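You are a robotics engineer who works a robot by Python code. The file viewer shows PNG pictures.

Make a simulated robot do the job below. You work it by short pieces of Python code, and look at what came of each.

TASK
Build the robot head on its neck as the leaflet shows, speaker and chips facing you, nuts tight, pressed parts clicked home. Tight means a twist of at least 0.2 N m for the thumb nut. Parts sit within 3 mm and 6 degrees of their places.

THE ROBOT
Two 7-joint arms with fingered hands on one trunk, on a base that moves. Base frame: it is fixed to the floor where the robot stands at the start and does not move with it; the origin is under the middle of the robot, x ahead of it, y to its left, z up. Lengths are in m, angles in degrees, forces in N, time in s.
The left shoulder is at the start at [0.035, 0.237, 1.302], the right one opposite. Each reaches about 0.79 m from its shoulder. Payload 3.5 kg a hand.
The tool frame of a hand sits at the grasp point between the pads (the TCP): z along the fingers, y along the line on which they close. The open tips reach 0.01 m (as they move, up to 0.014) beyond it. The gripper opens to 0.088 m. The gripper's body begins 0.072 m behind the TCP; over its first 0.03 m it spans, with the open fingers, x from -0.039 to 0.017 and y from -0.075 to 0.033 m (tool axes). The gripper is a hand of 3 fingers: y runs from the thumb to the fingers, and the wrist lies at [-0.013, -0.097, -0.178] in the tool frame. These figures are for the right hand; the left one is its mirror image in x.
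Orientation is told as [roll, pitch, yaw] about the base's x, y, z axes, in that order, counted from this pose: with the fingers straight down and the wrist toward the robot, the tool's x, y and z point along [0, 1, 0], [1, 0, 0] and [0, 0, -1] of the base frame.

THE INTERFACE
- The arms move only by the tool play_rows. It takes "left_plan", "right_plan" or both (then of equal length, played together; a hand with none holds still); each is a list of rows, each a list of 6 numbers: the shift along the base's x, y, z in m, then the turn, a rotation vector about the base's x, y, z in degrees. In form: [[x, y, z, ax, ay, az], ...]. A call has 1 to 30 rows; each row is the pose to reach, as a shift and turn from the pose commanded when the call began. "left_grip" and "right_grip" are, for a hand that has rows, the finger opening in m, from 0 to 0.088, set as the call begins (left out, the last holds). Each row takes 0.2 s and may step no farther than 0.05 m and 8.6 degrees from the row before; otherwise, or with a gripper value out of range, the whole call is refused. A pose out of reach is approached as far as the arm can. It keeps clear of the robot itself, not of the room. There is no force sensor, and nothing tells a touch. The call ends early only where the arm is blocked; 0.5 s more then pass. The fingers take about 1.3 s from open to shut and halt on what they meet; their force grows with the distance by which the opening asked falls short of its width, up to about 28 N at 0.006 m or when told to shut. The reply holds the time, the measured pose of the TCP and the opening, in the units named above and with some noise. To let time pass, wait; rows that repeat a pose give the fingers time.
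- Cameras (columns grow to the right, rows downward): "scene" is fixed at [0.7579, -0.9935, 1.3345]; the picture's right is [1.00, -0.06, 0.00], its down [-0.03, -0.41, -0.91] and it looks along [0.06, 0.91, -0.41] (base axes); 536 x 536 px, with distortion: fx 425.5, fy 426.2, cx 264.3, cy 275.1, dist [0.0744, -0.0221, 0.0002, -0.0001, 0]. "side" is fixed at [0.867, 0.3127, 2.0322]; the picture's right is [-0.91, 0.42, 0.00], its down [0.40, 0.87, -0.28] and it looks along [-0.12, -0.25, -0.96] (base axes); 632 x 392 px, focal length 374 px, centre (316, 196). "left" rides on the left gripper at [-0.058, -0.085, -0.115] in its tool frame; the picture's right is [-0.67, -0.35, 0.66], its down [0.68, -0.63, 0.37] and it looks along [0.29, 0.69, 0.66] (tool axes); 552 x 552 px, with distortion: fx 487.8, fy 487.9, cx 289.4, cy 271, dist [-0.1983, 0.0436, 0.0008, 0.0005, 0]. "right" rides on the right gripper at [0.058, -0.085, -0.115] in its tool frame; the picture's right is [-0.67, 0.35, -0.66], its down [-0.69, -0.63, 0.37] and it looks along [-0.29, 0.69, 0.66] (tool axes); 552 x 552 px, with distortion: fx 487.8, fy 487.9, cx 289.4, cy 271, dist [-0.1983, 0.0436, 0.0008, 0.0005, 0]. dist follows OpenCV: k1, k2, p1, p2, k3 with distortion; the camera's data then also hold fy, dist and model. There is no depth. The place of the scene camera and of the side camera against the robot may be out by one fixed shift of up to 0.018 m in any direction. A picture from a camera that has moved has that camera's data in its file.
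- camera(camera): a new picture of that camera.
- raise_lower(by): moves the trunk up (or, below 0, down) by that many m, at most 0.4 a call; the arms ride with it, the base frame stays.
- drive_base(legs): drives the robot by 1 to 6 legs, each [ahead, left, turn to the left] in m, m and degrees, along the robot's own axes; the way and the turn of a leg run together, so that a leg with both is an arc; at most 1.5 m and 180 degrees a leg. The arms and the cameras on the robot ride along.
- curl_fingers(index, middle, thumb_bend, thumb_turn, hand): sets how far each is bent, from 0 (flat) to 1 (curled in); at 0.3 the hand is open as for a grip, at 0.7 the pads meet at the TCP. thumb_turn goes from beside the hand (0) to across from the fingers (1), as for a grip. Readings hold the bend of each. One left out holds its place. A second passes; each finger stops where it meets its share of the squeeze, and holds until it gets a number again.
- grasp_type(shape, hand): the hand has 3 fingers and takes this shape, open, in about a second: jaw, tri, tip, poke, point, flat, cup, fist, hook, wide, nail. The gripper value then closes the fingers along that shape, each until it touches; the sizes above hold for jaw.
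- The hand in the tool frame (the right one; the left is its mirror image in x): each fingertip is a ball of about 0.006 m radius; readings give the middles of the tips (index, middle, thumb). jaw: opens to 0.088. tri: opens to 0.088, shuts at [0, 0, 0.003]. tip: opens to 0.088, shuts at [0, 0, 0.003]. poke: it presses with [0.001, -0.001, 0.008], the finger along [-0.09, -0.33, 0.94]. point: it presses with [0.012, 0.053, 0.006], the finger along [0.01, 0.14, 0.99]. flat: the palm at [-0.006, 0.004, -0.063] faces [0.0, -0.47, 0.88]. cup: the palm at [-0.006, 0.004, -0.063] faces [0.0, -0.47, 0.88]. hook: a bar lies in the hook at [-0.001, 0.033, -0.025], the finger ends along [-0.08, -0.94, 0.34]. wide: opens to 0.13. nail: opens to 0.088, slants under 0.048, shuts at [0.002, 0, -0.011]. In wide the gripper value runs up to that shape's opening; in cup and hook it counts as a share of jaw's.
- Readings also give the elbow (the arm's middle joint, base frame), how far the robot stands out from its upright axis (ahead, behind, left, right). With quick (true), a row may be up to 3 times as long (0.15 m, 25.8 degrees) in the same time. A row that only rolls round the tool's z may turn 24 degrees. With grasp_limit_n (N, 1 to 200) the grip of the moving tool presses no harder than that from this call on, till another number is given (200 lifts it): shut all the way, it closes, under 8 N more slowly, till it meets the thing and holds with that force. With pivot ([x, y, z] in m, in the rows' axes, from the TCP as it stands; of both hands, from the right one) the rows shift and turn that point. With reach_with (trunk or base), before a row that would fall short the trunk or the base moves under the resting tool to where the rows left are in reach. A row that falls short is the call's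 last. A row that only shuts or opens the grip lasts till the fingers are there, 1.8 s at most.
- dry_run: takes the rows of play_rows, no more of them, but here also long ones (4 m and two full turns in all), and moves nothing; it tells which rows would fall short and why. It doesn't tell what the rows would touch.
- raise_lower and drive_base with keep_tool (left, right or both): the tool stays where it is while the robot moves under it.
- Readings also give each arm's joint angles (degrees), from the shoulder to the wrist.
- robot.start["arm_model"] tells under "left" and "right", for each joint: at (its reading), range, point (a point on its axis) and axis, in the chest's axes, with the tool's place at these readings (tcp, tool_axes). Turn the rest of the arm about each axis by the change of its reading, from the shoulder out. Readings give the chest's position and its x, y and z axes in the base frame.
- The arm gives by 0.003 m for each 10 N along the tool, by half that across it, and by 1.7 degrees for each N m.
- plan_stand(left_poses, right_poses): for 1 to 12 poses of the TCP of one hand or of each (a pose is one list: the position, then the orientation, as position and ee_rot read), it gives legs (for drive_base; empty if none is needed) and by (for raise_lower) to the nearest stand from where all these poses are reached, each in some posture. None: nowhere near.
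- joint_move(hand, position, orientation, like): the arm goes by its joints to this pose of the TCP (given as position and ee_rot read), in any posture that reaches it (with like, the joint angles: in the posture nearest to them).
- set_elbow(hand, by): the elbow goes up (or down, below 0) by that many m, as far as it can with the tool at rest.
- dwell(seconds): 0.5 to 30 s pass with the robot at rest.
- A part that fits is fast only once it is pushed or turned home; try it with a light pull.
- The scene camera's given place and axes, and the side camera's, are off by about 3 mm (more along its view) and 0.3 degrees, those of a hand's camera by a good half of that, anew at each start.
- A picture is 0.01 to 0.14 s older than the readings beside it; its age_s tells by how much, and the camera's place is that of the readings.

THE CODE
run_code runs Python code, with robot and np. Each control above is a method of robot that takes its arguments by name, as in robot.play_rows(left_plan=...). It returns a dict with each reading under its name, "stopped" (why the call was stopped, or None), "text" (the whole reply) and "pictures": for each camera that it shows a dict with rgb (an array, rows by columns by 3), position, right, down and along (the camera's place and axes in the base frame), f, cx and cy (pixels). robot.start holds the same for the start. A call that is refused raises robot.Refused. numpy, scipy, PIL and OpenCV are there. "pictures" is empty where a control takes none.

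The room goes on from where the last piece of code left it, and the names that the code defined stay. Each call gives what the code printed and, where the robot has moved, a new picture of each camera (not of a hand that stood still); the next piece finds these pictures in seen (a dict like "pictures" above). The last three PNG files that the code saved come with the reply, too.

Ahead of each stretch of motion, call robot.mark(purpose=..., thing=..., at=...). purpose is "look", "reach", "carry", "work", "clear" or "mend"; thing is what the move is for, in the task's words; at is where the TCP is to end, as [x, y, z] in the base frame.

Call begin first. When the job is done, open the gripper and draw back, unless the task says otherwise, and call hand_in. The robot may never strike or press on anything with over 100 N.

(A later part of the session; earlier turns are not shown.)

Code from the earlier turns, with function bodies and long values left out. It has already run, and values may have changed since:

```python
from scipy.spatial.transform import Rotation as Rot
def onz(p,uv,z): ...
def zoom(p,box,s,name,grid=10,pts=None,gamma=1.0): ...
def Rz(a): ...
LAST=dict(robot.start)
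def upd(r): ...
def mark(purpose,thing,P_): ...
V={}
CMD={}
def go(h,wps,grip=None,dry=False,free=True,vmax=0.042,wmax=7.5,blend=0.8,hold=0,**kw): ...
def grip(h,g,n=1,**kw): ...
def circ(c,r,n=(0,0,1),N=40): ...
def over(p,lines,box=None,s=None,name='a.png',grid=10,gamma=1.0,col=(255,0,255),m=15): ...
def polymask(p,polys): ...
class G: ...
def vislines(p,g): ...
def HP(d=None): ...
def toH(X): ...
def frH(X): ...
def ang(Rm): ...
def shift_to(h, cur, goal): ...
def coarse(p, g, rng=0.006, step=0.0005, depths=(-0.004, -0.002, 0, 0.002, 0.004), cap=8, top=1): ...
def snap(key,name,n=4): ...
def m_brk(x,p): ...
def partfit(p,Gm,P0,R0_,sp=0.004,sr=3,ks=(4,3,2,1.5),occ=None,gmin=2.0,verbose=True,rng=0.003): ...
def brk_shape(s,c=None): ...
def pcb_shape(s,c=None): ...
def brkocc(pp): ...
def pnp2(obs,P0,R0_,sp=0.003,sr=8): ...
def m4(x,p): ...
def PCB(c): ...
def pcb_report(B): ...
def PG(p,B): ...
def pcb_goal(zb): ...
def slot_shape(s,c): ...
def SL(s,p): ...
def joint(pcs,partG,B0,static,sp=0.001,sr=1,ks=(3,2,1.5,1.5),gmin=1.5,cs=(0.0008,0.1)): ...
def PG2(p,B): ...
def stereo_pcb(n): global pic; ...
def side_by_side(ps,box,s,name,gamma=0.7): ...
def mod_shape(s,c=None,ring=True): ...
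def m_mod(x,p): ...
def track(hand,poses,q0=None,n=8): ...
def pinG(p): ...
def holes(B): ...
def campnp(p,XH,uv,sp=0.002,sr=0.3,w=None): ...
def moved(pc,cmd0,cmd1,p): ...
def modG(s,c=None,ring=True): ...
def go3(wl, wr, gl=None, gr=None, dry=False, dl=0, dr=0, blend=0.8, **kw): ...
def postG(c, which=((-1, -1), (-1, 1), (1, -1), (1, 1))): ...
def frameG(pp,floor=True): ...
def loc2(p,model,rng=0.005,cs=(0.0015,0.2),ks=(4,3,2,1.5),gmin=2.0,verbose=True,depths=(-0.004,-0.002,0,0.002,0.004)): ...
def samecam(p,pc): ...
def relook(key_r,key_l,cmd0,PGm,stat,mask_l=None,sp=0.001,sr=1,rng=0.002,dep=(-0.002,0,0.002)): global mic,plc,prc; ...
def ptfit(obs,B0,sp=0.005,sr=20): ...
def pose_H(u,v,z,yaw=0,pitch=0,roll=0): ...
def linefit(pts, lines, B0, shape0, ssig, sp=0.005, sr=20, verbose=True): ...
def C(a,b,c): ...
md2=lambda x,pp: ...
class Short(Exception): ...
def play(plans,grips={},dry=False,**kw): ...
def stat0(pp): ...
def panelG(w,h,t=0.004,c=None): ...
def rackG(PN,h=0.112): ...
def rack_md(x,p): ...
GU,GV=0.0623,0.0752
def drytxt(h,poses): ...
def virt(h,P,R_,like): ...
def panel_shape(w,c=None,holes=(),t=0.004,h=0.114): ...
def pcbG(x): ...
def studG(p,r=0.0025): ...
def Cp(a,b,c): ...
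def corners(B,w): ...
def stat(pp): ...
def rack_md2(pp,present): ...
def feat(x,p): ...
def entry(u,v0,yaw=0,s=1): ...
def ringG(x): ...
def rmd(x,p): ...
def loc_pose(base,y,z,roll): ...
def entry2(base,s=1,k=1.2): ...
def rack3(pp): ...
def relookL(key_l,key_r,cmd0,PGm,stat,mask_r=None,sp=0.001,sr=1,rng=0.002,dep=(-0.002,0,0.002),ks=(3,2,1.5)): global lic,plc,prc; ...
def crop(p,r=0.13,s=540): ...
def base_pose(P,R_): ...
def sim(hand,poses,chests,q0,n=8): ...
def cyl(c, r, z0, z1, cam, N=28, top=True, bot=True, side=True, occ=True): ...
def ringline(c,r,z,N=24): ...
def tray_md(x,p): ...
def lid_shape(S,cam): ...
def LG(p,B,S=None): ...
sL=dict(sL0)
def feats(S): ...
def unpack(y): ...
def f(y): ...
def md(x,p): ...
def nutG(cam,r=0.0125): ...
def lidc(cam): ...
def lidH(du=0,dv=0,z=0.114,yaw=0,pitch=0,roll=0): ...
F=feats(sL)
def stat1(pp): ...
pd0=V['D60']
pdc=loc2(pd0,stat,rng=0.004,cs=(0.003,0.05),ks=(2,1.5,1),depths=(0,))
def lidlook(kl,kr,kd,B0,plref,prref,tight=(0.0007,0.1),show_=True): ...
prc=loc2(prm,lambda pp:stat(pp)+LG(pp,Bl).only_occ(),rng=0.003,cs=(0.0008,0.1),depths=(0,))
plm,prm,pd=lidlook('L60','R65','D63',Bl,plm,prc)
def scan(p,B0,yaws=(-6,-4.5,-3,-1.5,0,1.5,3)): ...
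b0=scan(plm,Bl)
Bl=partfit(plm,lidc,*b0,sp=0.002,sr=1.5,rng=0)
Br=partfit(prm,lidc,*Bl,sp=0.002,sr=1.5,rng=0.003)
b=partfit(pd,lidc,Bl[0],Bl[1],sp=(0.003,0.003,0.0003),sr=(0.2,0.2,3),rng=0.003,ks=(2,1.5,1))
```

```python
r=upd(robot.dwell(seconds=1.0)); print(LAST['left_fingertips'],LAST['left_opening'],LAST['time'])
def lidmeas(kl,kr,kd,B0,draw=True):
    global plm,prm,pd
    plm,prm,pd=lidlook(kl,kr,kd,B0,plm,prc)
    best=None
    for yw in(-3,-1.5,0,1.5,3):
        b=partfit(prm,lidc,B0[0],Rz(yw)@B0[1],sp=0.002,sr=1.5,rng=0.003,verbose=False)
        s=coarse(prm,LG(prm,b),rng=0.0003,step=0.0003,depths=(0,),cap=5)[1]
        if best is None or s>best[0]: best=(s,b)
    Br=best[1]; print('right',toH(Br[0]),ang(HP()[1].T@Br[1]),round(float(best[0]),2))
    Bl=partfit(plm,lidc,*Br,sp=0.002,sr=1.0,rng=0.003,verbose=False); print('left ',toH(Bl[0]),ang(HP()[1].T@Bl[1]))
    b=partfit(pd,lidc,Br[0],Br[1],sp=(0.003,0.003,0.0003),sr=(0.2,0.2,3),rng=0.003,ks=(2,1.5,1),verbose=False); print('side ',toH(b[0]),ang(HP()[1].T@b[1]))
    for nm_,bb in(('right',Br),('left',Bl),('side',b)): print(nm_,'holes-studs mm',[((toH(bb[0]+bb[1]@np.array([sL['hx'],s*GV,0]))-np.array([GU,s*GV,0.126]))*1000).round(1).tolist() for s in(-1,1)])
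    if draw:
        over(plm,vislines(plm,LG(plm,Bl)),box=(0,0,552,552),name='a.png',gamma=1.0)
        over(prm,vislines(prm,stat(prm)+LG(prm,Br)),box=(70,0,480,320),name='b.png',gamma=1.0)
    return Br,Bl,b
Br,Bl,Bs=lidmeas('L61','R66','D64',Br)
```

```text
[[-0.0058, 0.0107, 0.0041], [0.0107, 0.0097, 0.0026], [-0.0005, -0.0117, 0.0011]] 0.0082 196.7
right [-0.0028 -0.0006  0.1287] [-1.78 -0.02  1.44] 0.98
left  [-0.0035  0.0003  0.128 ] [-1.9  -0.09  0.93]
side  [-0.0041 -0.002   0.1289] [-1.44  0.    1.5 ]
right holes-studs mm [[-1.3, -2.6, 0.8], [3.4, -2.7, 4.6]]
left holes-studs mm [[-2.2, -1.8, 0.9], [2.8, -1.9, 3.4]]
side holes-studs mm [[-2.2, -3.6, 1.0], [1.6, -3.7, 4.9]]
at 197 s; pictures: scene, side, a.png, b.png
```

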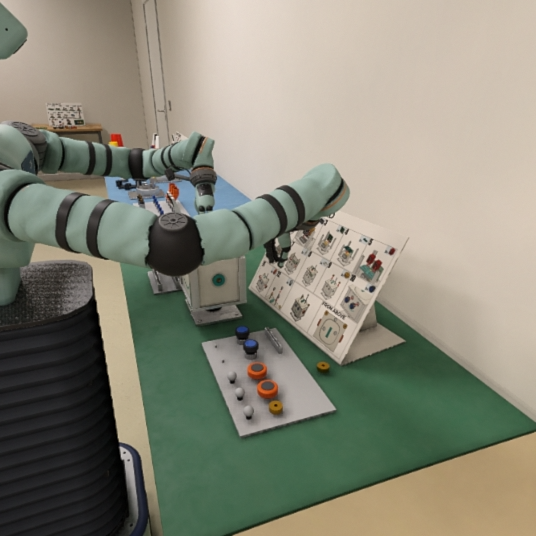

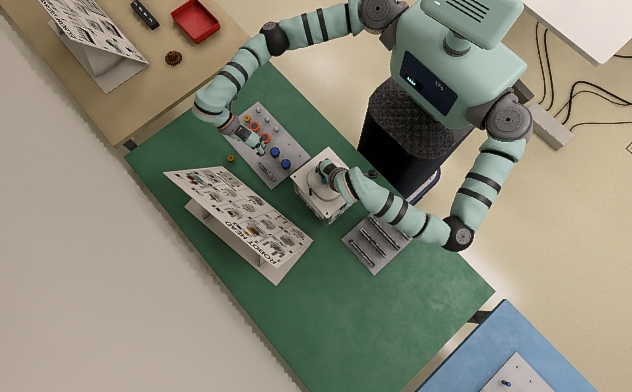

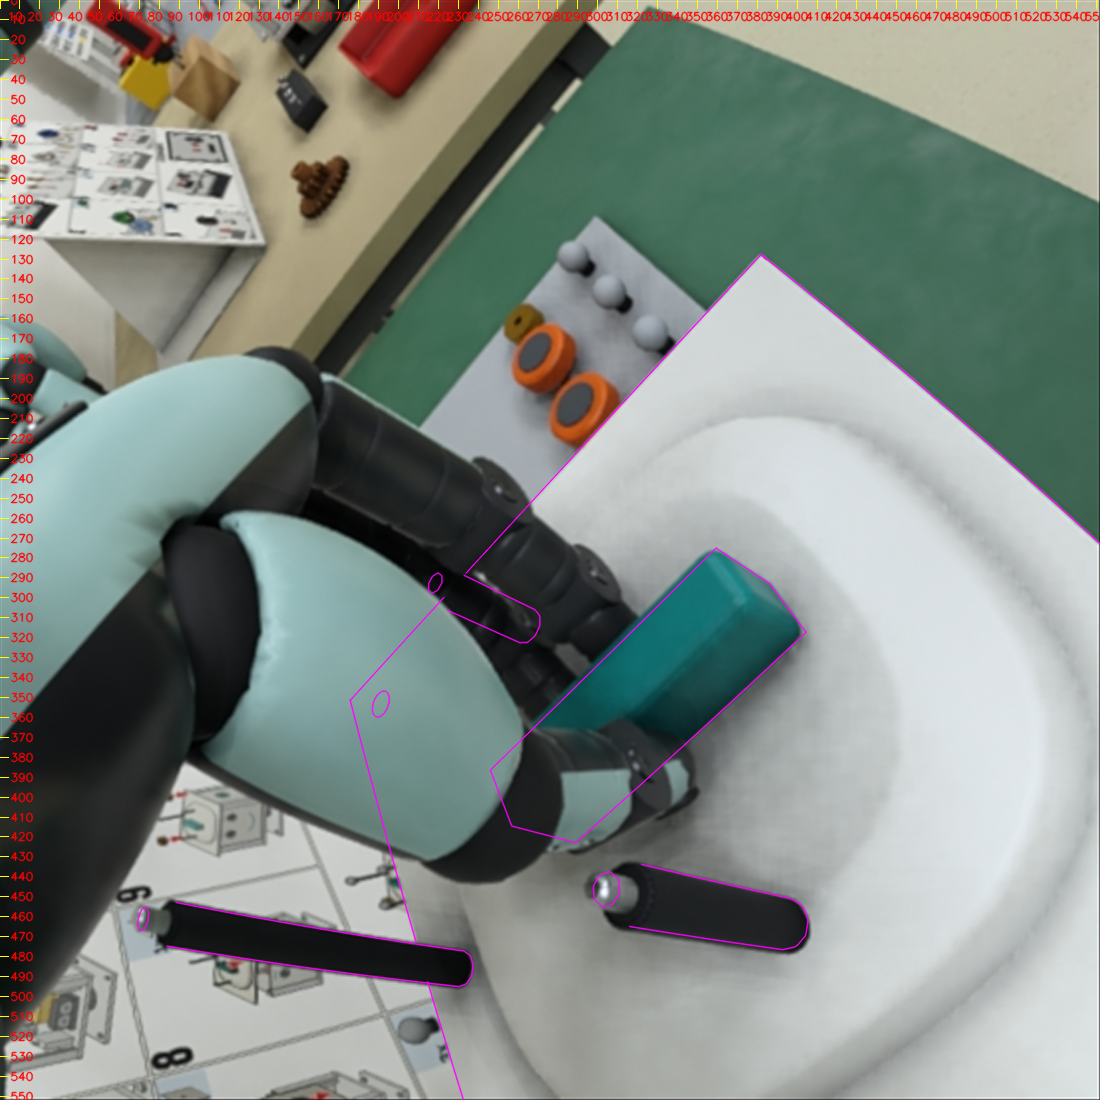

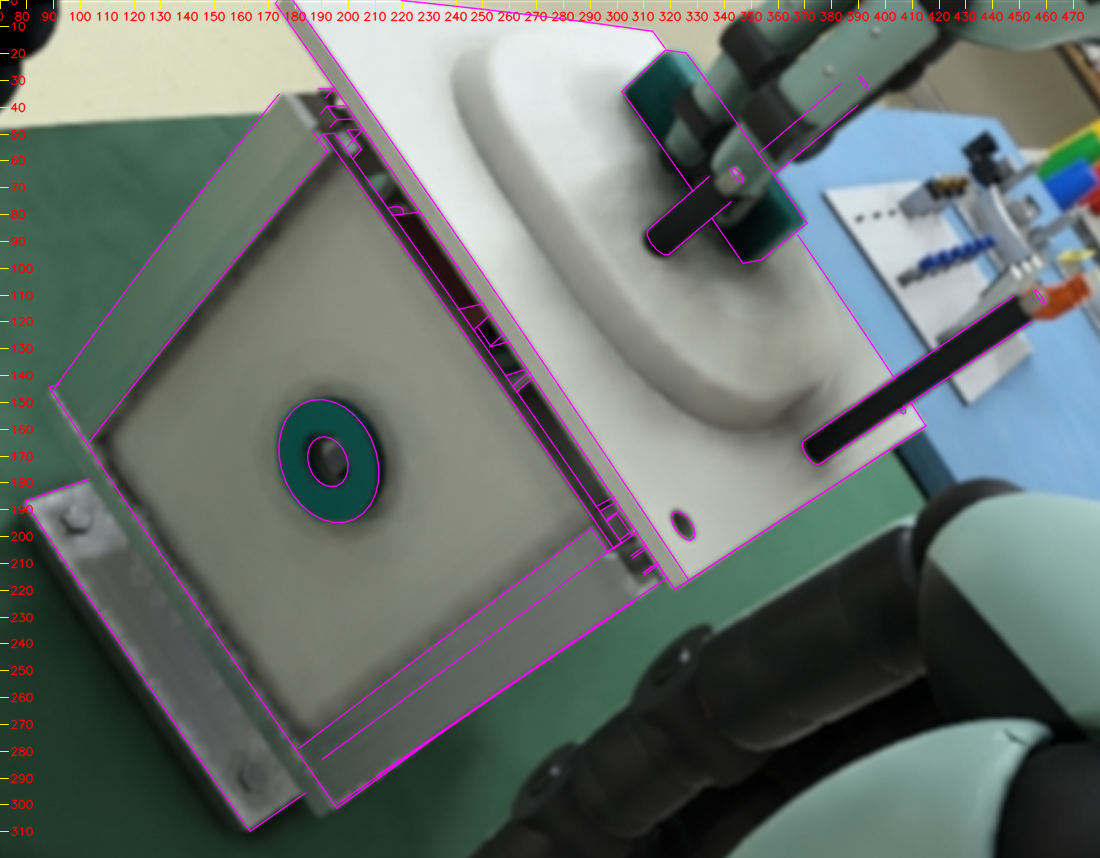

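```python
def topsG(pp):
    g=stat(pp); g2=G(); g2.B=g.B; g2.L=[l for l in g.L if (l[:,2]>frH([0,0,0.108])[2]).all()]; return g2
for mdl,nm_ in((stat,'all'),(topsG,'tops')):
    c=loc2(pd0,mdl,rng=0.004,cs=(0.004,0.4),ks=(2,1.5,1),depths=(0,))
    p_=samecam(pd,c); b=partfit(p_,lidc,Br[0],Br[1],sp=(0.003,0.003,0.0003),sr=(0.2,0.2,3),rng=0.003,ks=(2,1.5,1),verbose=False)
    print(nm_,toH(b[0]),ang(HP()[1].T@b[1]),[((toH(b[0]+b[1]@np.array([sL['hx'],s*GV,0]))-np.array([GU,s*GV,0.126]))*1000).round(1).tolist() for s in(-1,1)])
    if nm_=='tops': pdc2=c
over(pdc2,vislines(pdc2,topsG(pdc2))+[frH([GU,s*GV,0.126])[None] for s in(-1,1)],box=(285,140,370,230),name='a.png')
over(prm,vislines(prm,stat(prm)+LG(prm,Br))+[circ(frH([GU,-GV,0.126]),0.003)],box=(280,170,350,240),name='b.png',gamma=0.8)
zoom(prm,(280,170,350,240),14,'c.png',gamma=0.8)
```

```text
side cam shift [-2.  -0.9  5.9] in tool  rot [ 0.01 -0.04  0.4 ] score 0.9
all [-0.0041 -0.0021  0.1291] [-1.8   0.02  1.44] [[-2.6, -4.1, 1.1], [2.1, -4.2, 4.9]]
side cam shift [-2.9  2.3  1.8] in tool  rot [ 0.06 -0.06  0.  ] score 0.91
tops [-0.0045  0.0005  0.1283] [-1.41 -0.    1.5 ] [[-2.5, -1.1, 0.3], [1.2, -1.2, 4.3]]
at 197 s; pictures: a.png, b.png, c.png
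```

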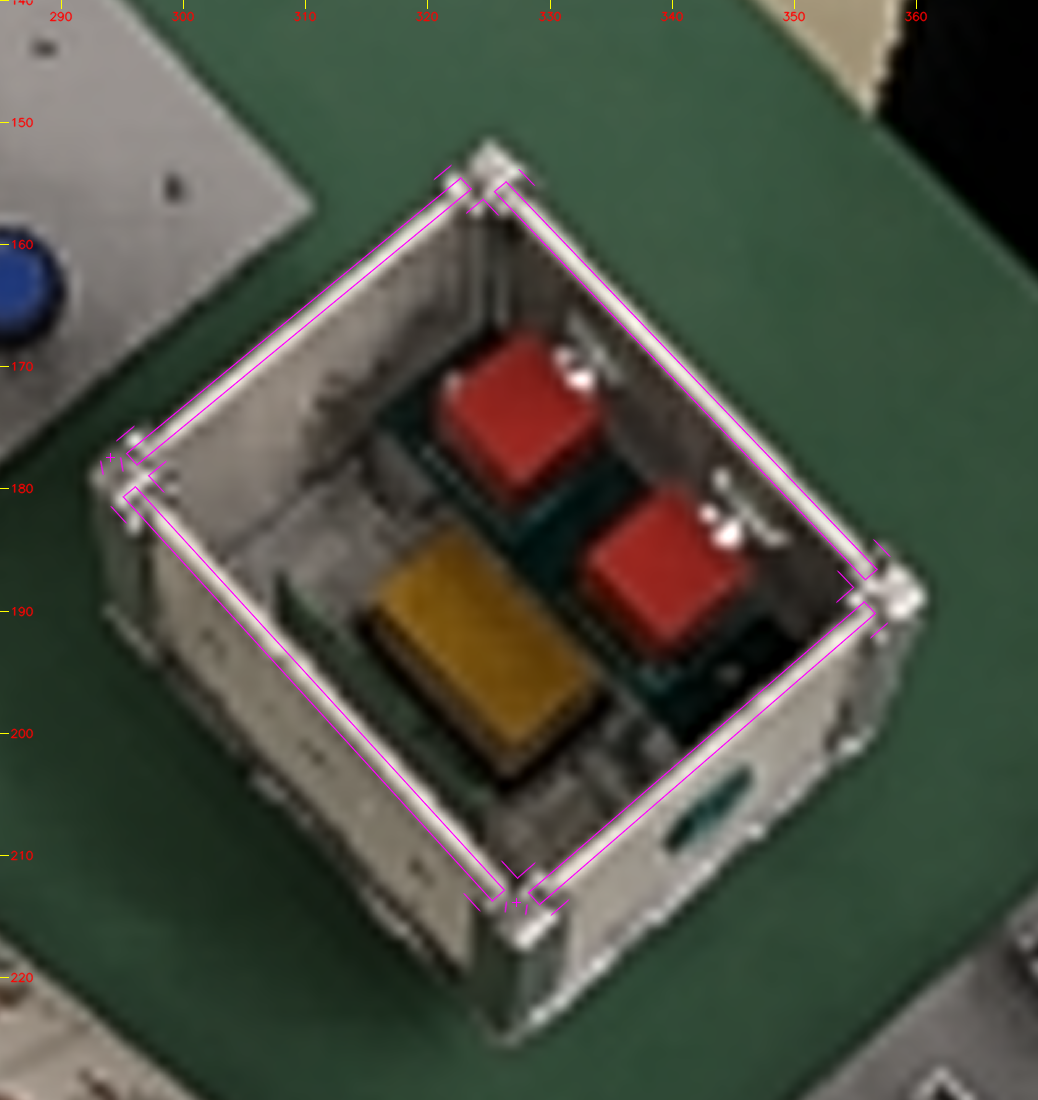

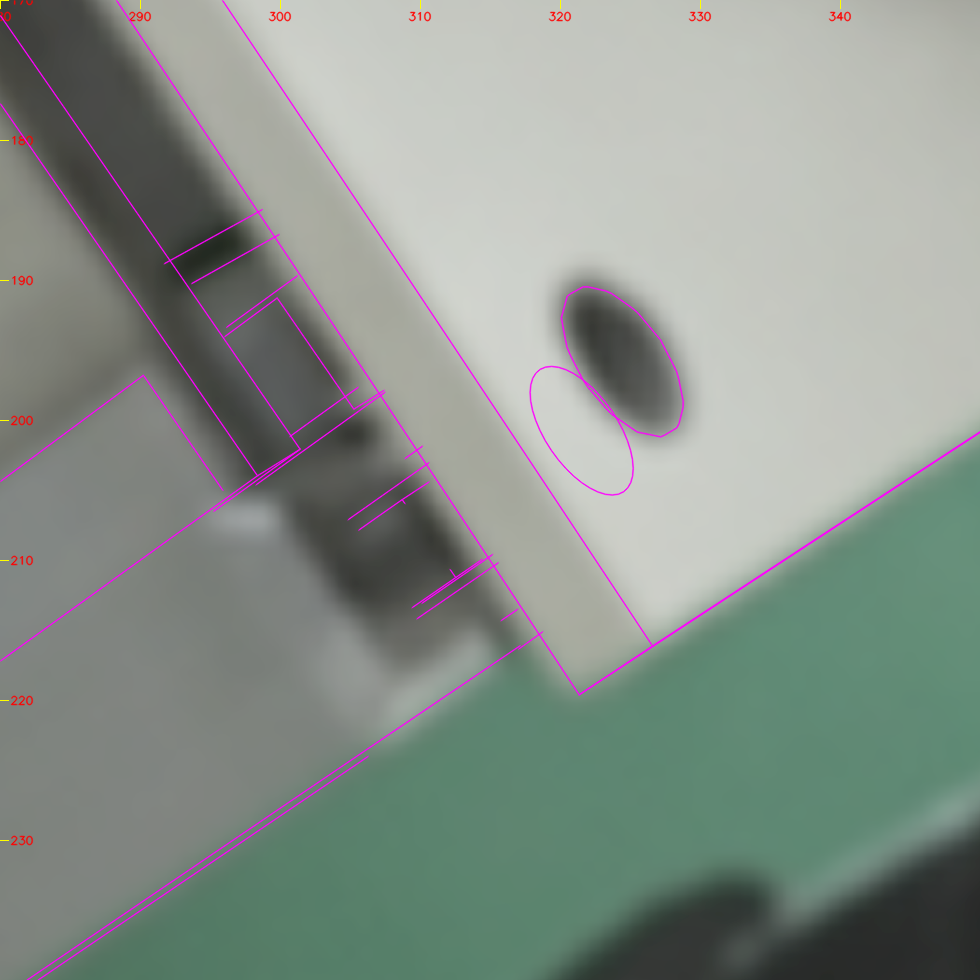

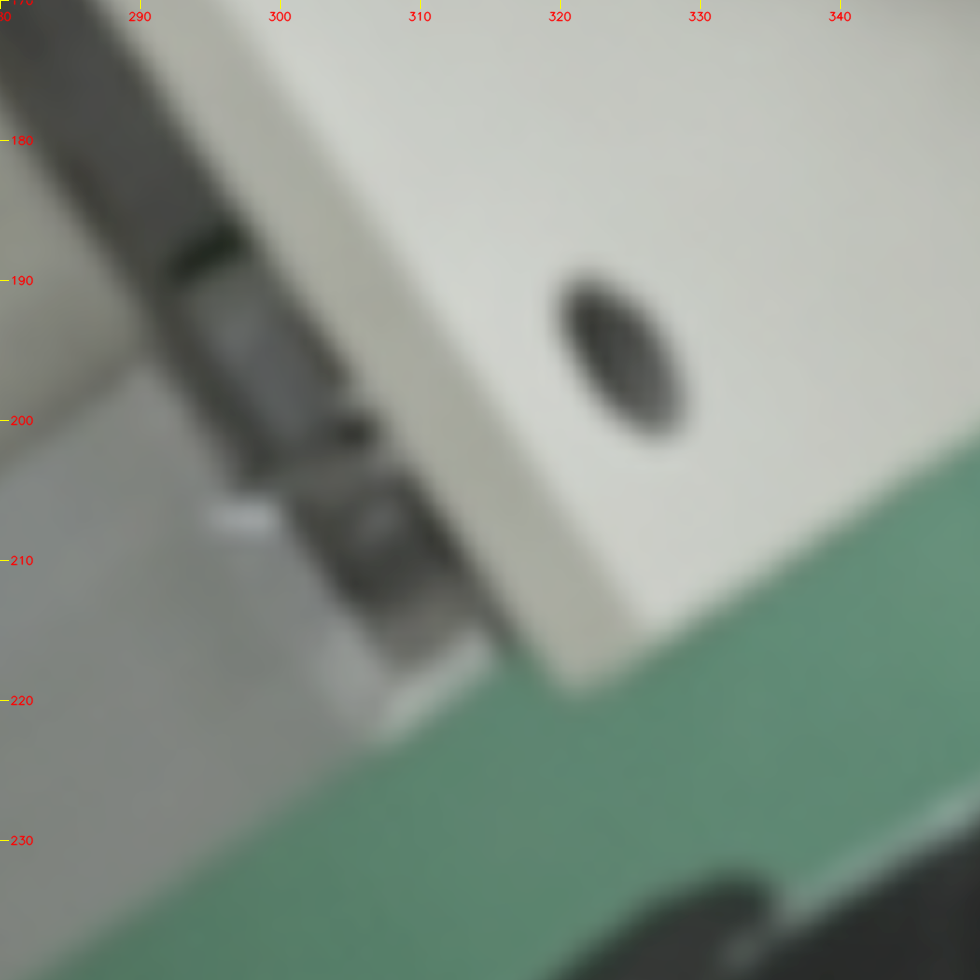

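```python
Bm=((0.65*Br[0]+0.35*Bl[0]),Rot.from_matrix([Br[1],Bl[1]]).mean([0.65,0.35]).as_matrix())
Tg=shift_to('left',Bm,lidH(0,0,0.1283,roll=0.4))
r=go('left',[(Tg[0],Tg[1])],free=False,dry=True,vmax=0.001,wmax=0.5,hold=2); assert 'every row' in r['text']
r=go('left',[(Tg[0],Tg[1])],free=False,vmax=0.001,wmax=0.5,hold=2)
pdc=pdc2
Br,Bl,Bs=lidmeas('L62','R67','D65',lidH(0,0,0.1283,roll=0.4))
over(prm,vislines(prm,stat(prm)+LG(prm,Br))+[circ(frH([GU,-GV,0.126]),0.003)],box=(280,170,350,240),name='c.png',gamma=0.8)
```

```text
every row is in reach
left fingertips at the last pose, as now bent (base frame): [[0.672, -0.011, 0.993], [0.687, -0.006, 0.995], [0.672, 0.012, 0.995]]
left 8 rows; at [ 0.6478 -0.1915  0.9974] ypr [-91.1  -1.    0.4] err mm [-1.  -1.1  2.5] open 0.0082 t 198.4
right [-0.0038 -0.0006  0.1289] [-0.41  0.28  0.55] 0.99
left  [-0.0044  0.0008  0.1283] [-0.21 -0.02  0.27]
side  [-0.0054  0.0005  0.1287] [-0.2   0.28  0.64]
right holes-studs mm [[-0.5, -1.1, 1.9], [0.6, -1.1, 3.3]]
left holes-studs mm [[-0.9, 0.6, 2.0], [-0.3, 0.6, 2.7]]
side holes-studs mm [[-1.8, 0.3, 1.6], [-1.3, 0.3, 3.2]]
at 198 s; pictures: scene, side, a.png, b.png, c.png
```

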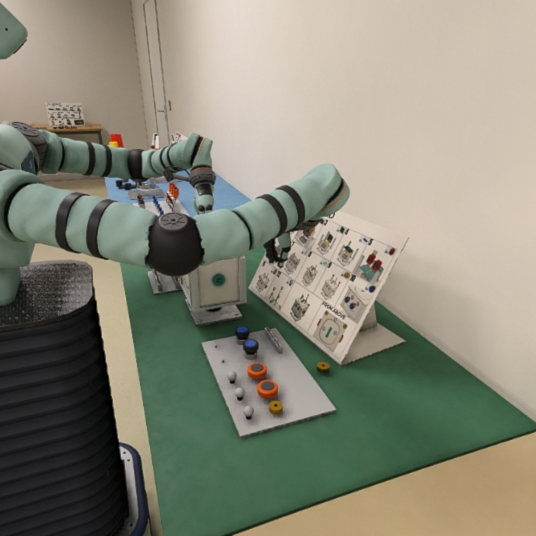

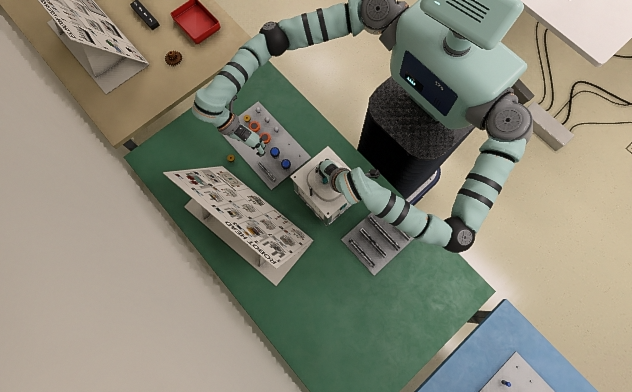

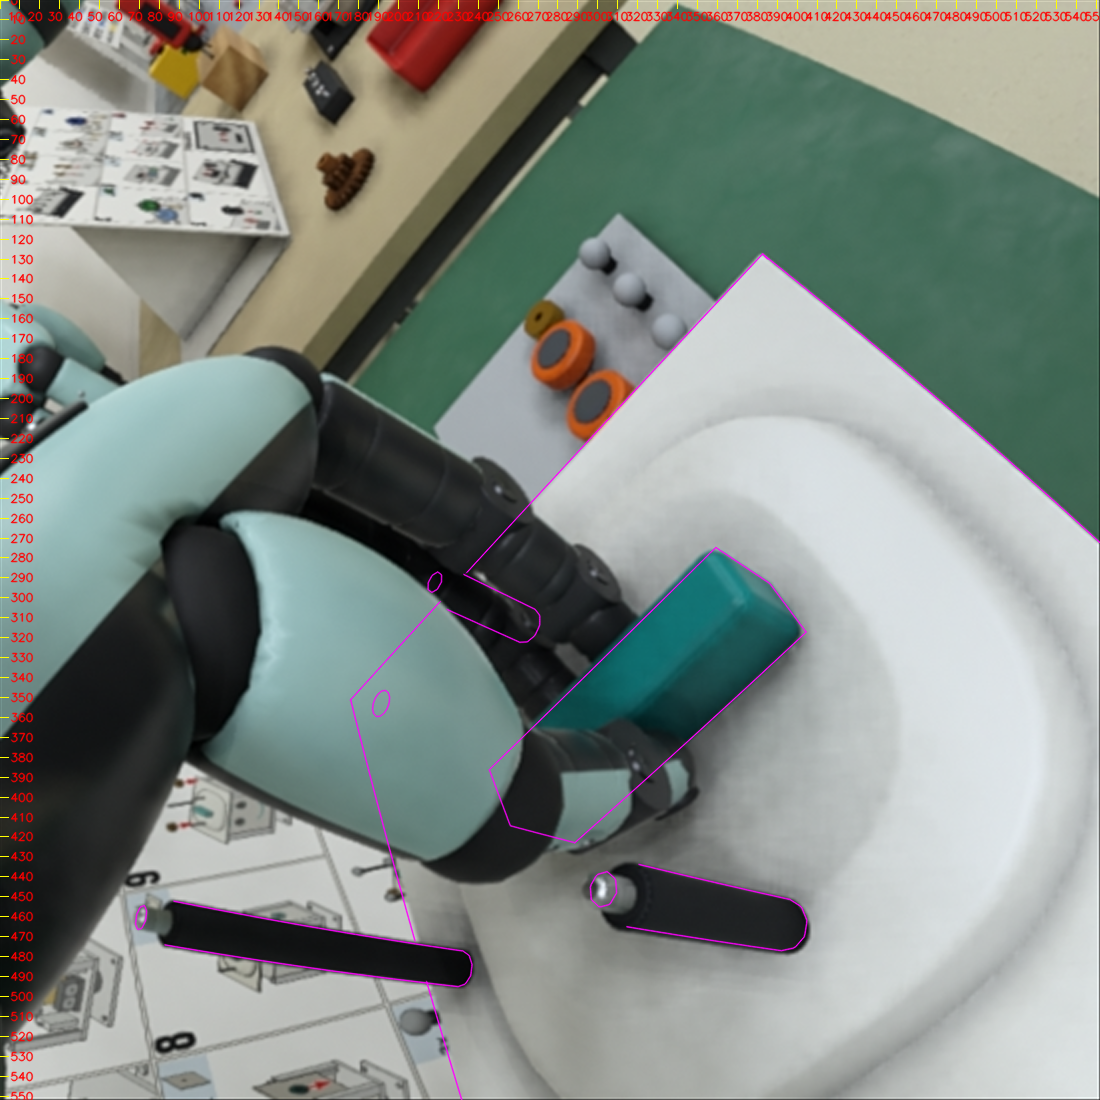

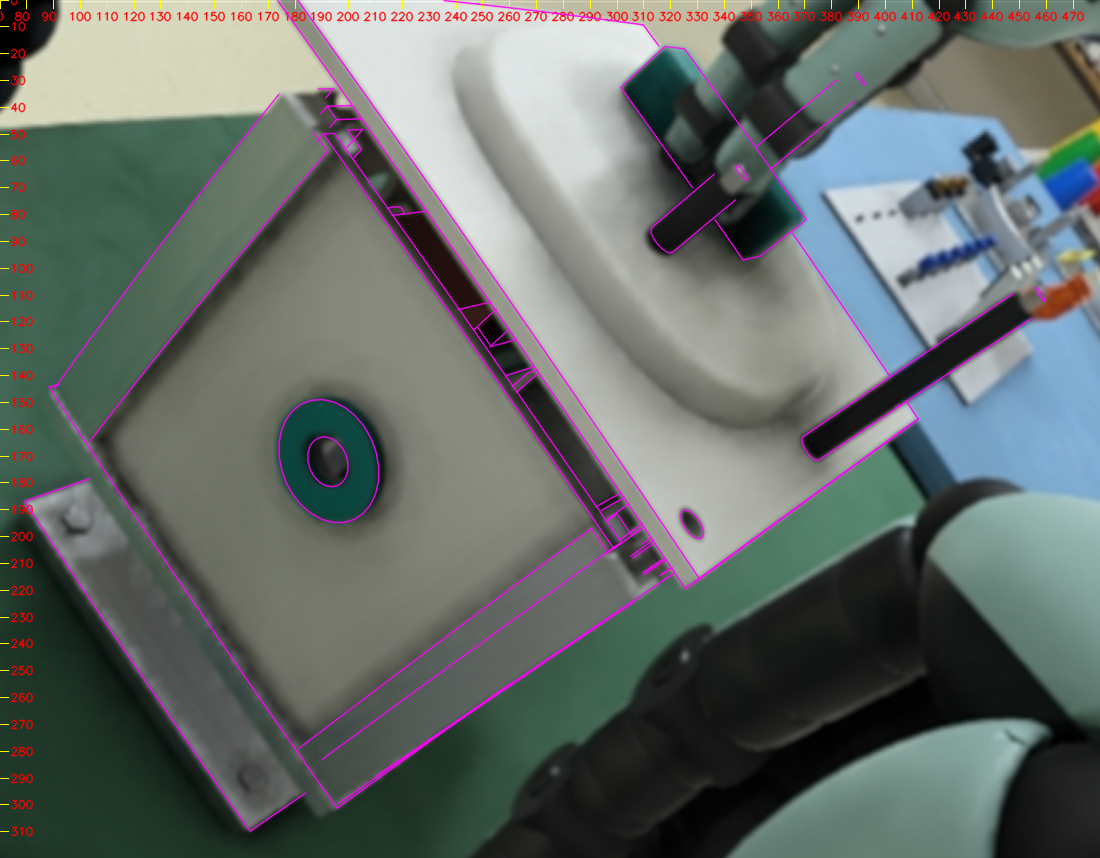

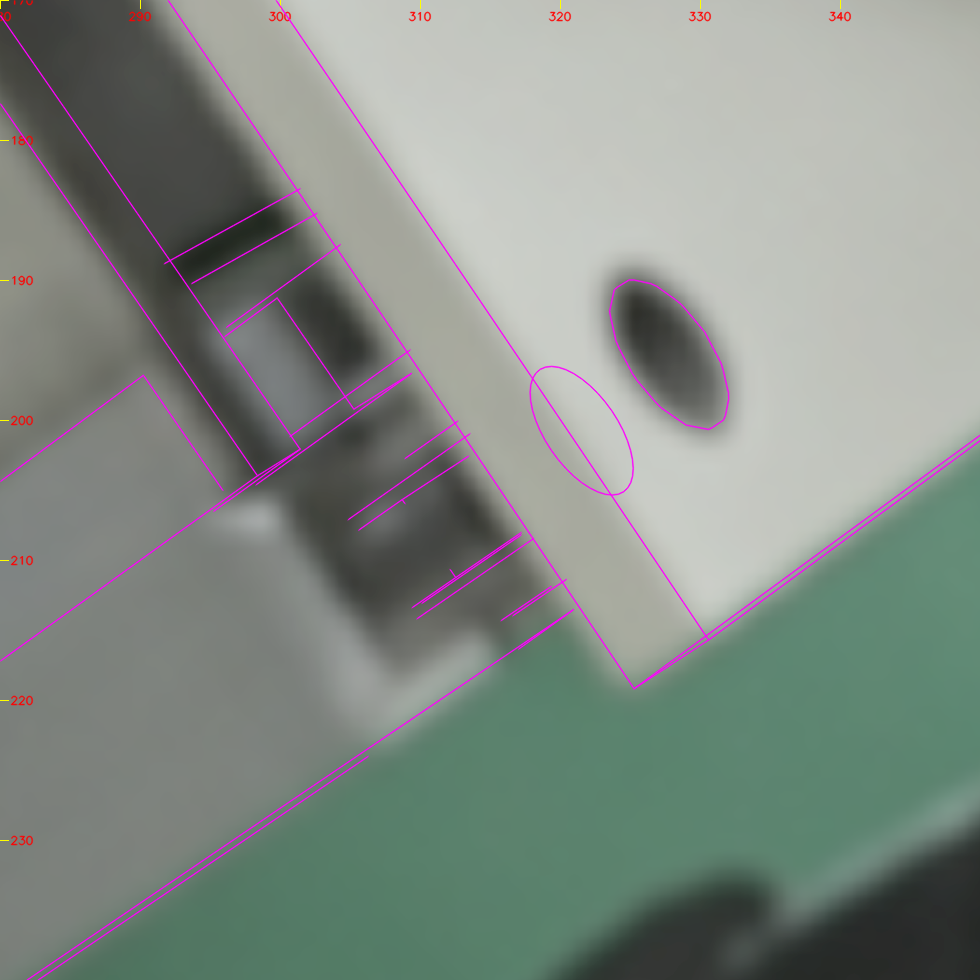

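```python
Bm=((0.55*Br[0]+0.45*Bl[0]),Rot.from_matrix([Br[1],Bl[1]]).mean([0.65,0.35]).as_matrix())
Bm=(Bm[0]+HP()[1]@np.array([0.0002,0,0]),Bm[1])
T1=shift_to('left',Bm,lidH(0,0,0.1277,roll=0.4)); T2=shift_to('left',Bm,lidH(0,0,0.1225,roll=0.2))
r=go('left',[(T1[0],T1[1],0.001),(T2[0],T2[1],0.0018)],free=False,wmax=0.5,hold=1,blend=0)
Br,Bl,Bs=lidmeas('L63','R68','D66',lidH(0,0,0.124,roll=0.2,pitch=-0.5))
zoom(prm,(280,140,430,240),7,'c.png',gamma=0.8)
```

```text
left 7 rows; at [ 0.6481 -0.191   0.9905] ypr [-90.6  -0.9   0.3] err mm [-0.7 -0.8  1.8] open 0.0081 t 199.9
right [-0.0035  0.0003  0.1218] [0.13 0.31 0.72] 0.98
left  [-0.0044  0.0005  0.1216] [ 0.16  0.04 -0.05]
side  [-0.0056  0.0004  0.1216] [0.26 0.31 0.76]
right holes-studs mm [[0.6, 0.5, -5.5], [0.2, 0.5, -3.6]]
left holes-studs mm [[-0.3, 0.7, -4.4], [-0.7, 0.7, -4.5]]
side holes-studs mm [[-1.4, 0.7, -5.8], [-2.1, 0.7, -3.8]]
at 200 s; pictures: scene, left, side, a.png, b.png, c.png
```

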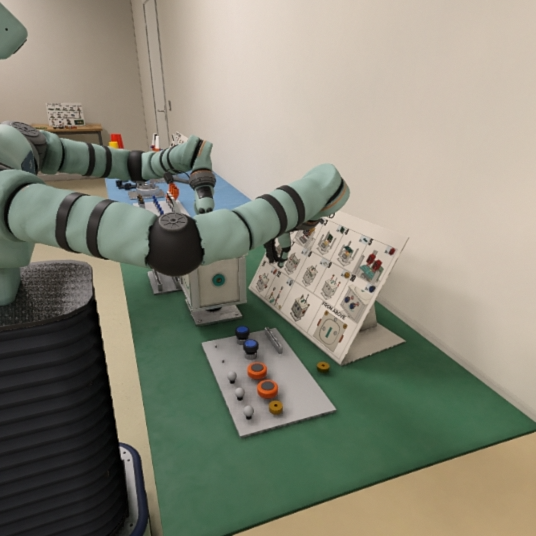

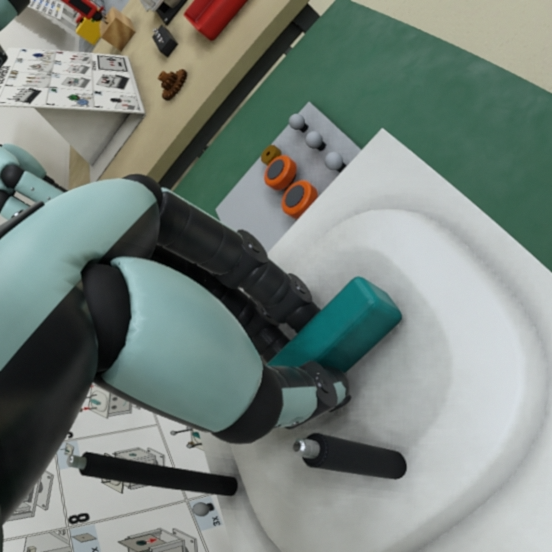

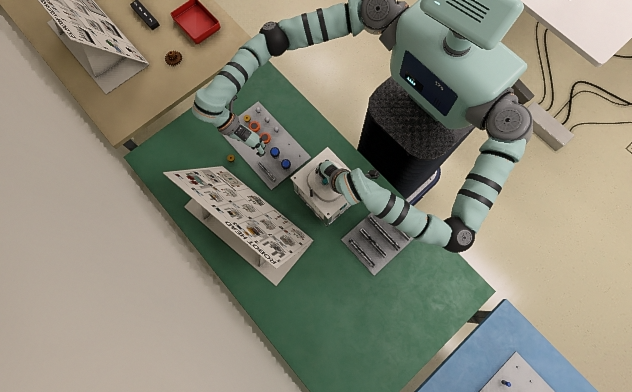

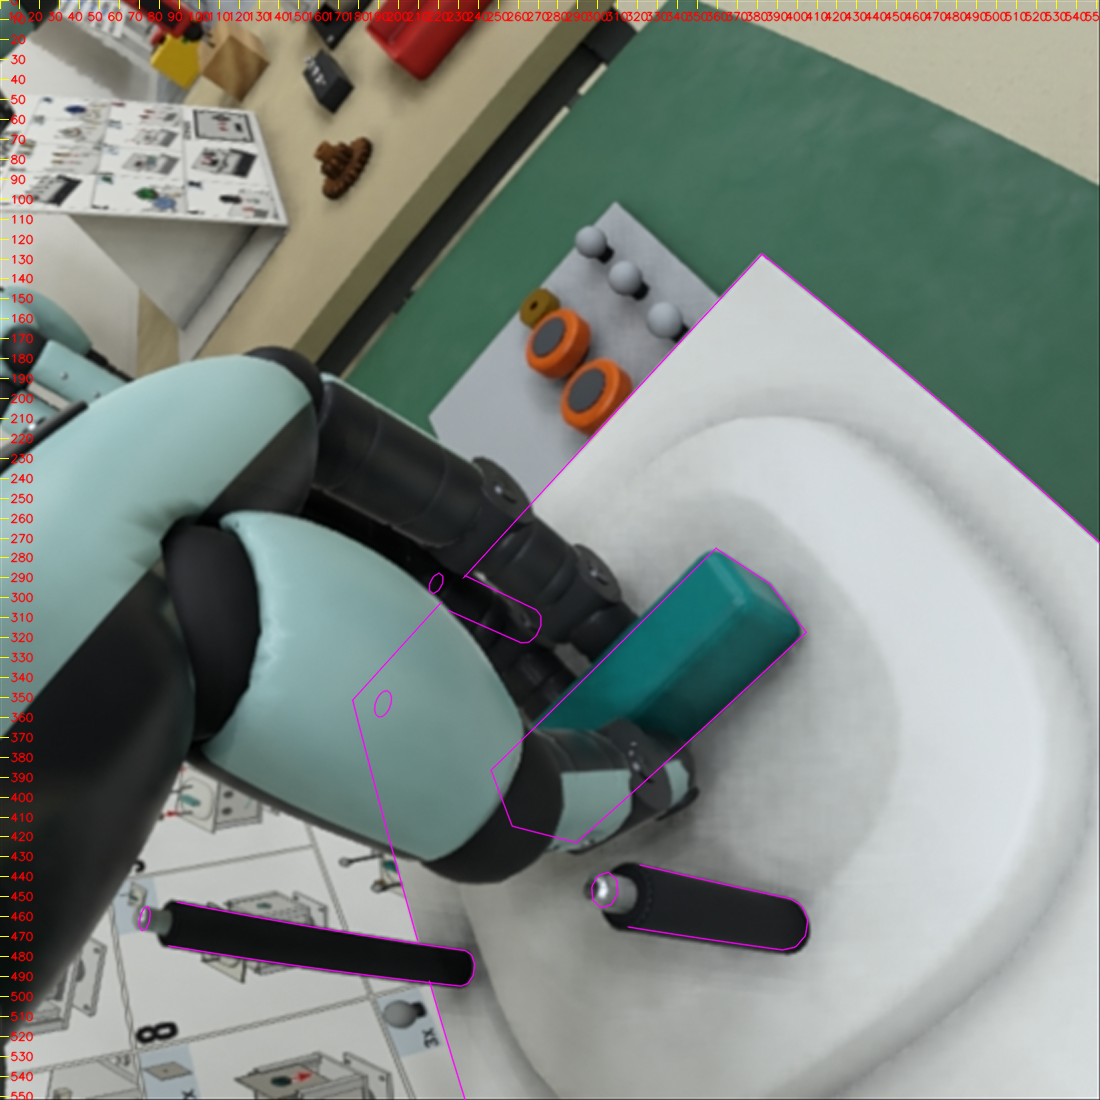

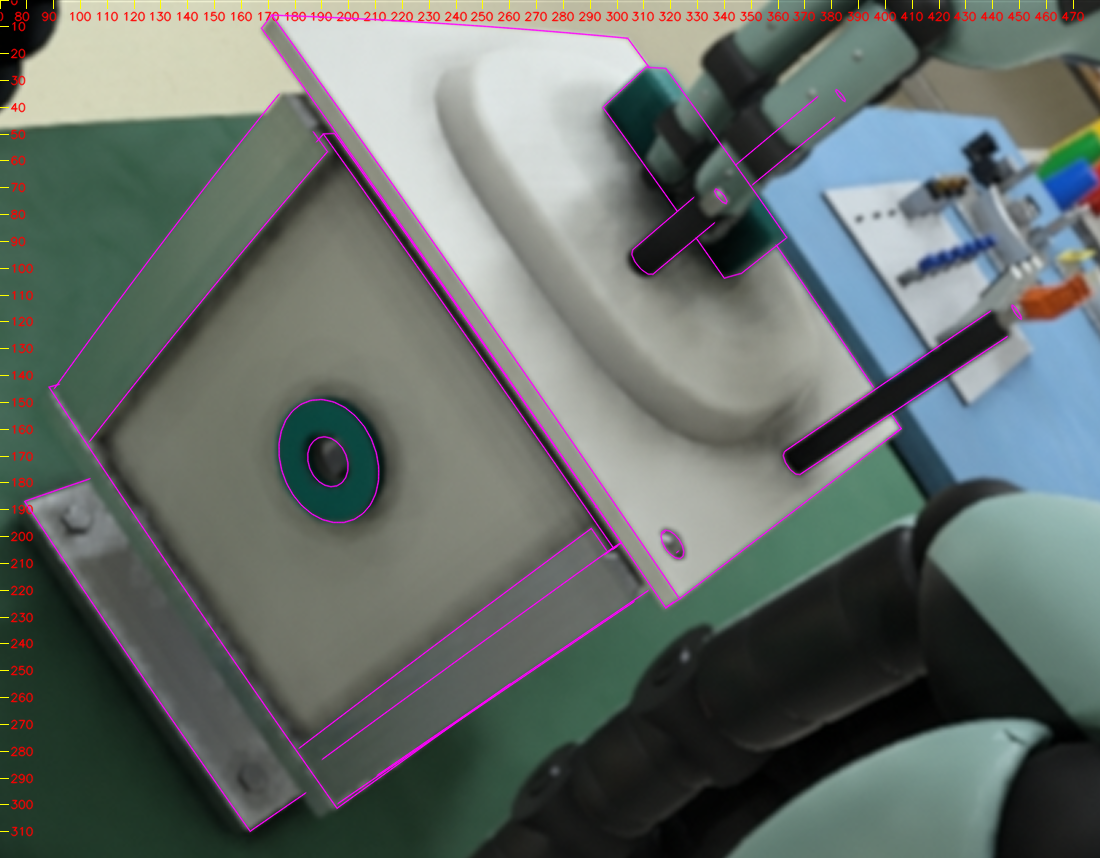

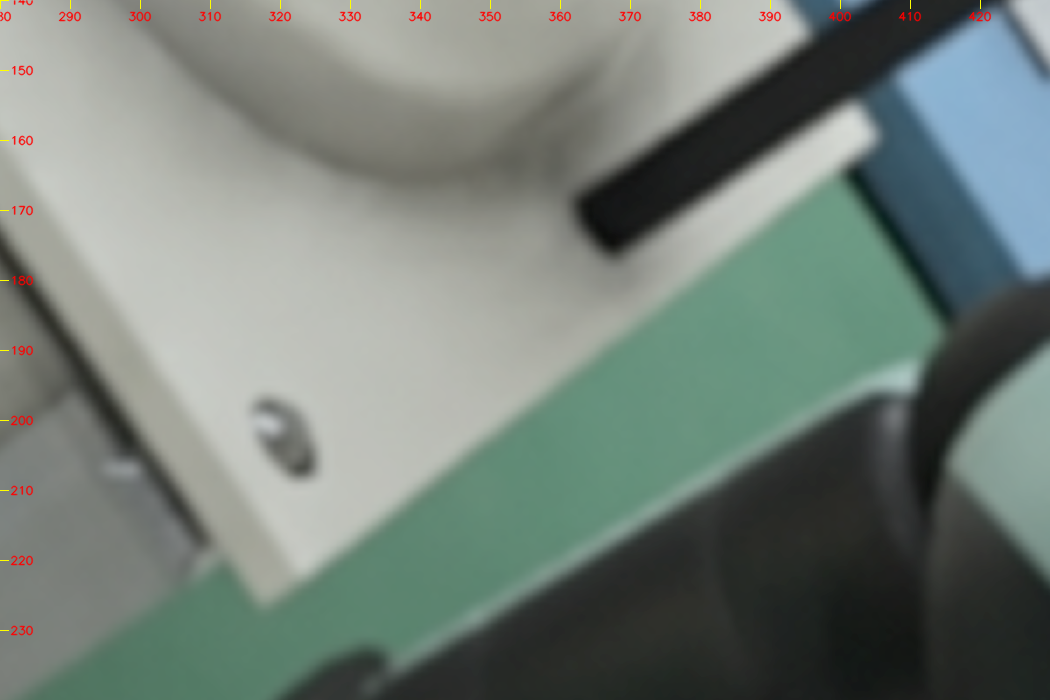

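```python
P_,R_=CMD['left']
r=go('left',[(P_+np.array([0,0,-0.0083]),R_,0.0028)],free=False,hold=1,blend=0)
Br,Bl,Bs=lidmeas('L64','R69','D67',lidH(0,0,0.114))
zoom(prm,(270,140,420,250),7,'c.png',gamma=0.8)
```

```text
left 6 rows; at [ 0.6469 -0.1925  0.984 ] ypr [-90.6  -1.    0.3] err mm [-2.  -2.3  3.6] open 0.0081 t 201.2
right [-0.004 -0.     0.115] [0.43 0.1  0.39] 0.96
left  [-0.0042  0.0006  0.1141] [ 0.39 -0.48 -0.64]
side  [-0.0057  0.0001  0.1156] [0.65 0.06 0.4 ]
right holes-studs mm [[0.4, 0.5, -11.6], [-0.7, 0.5, -10.6]]
left holes-studs mm [[0.1, 1.0, -10.5], [-0.9, 1.0, -12.2]]
side holes-studs mm [[-1.0, 0.8, -11.0], [-2.7, 0.8, -9.9]]
at 201 s; pictures: scene, left, side, a.png, b.png, c.png
```

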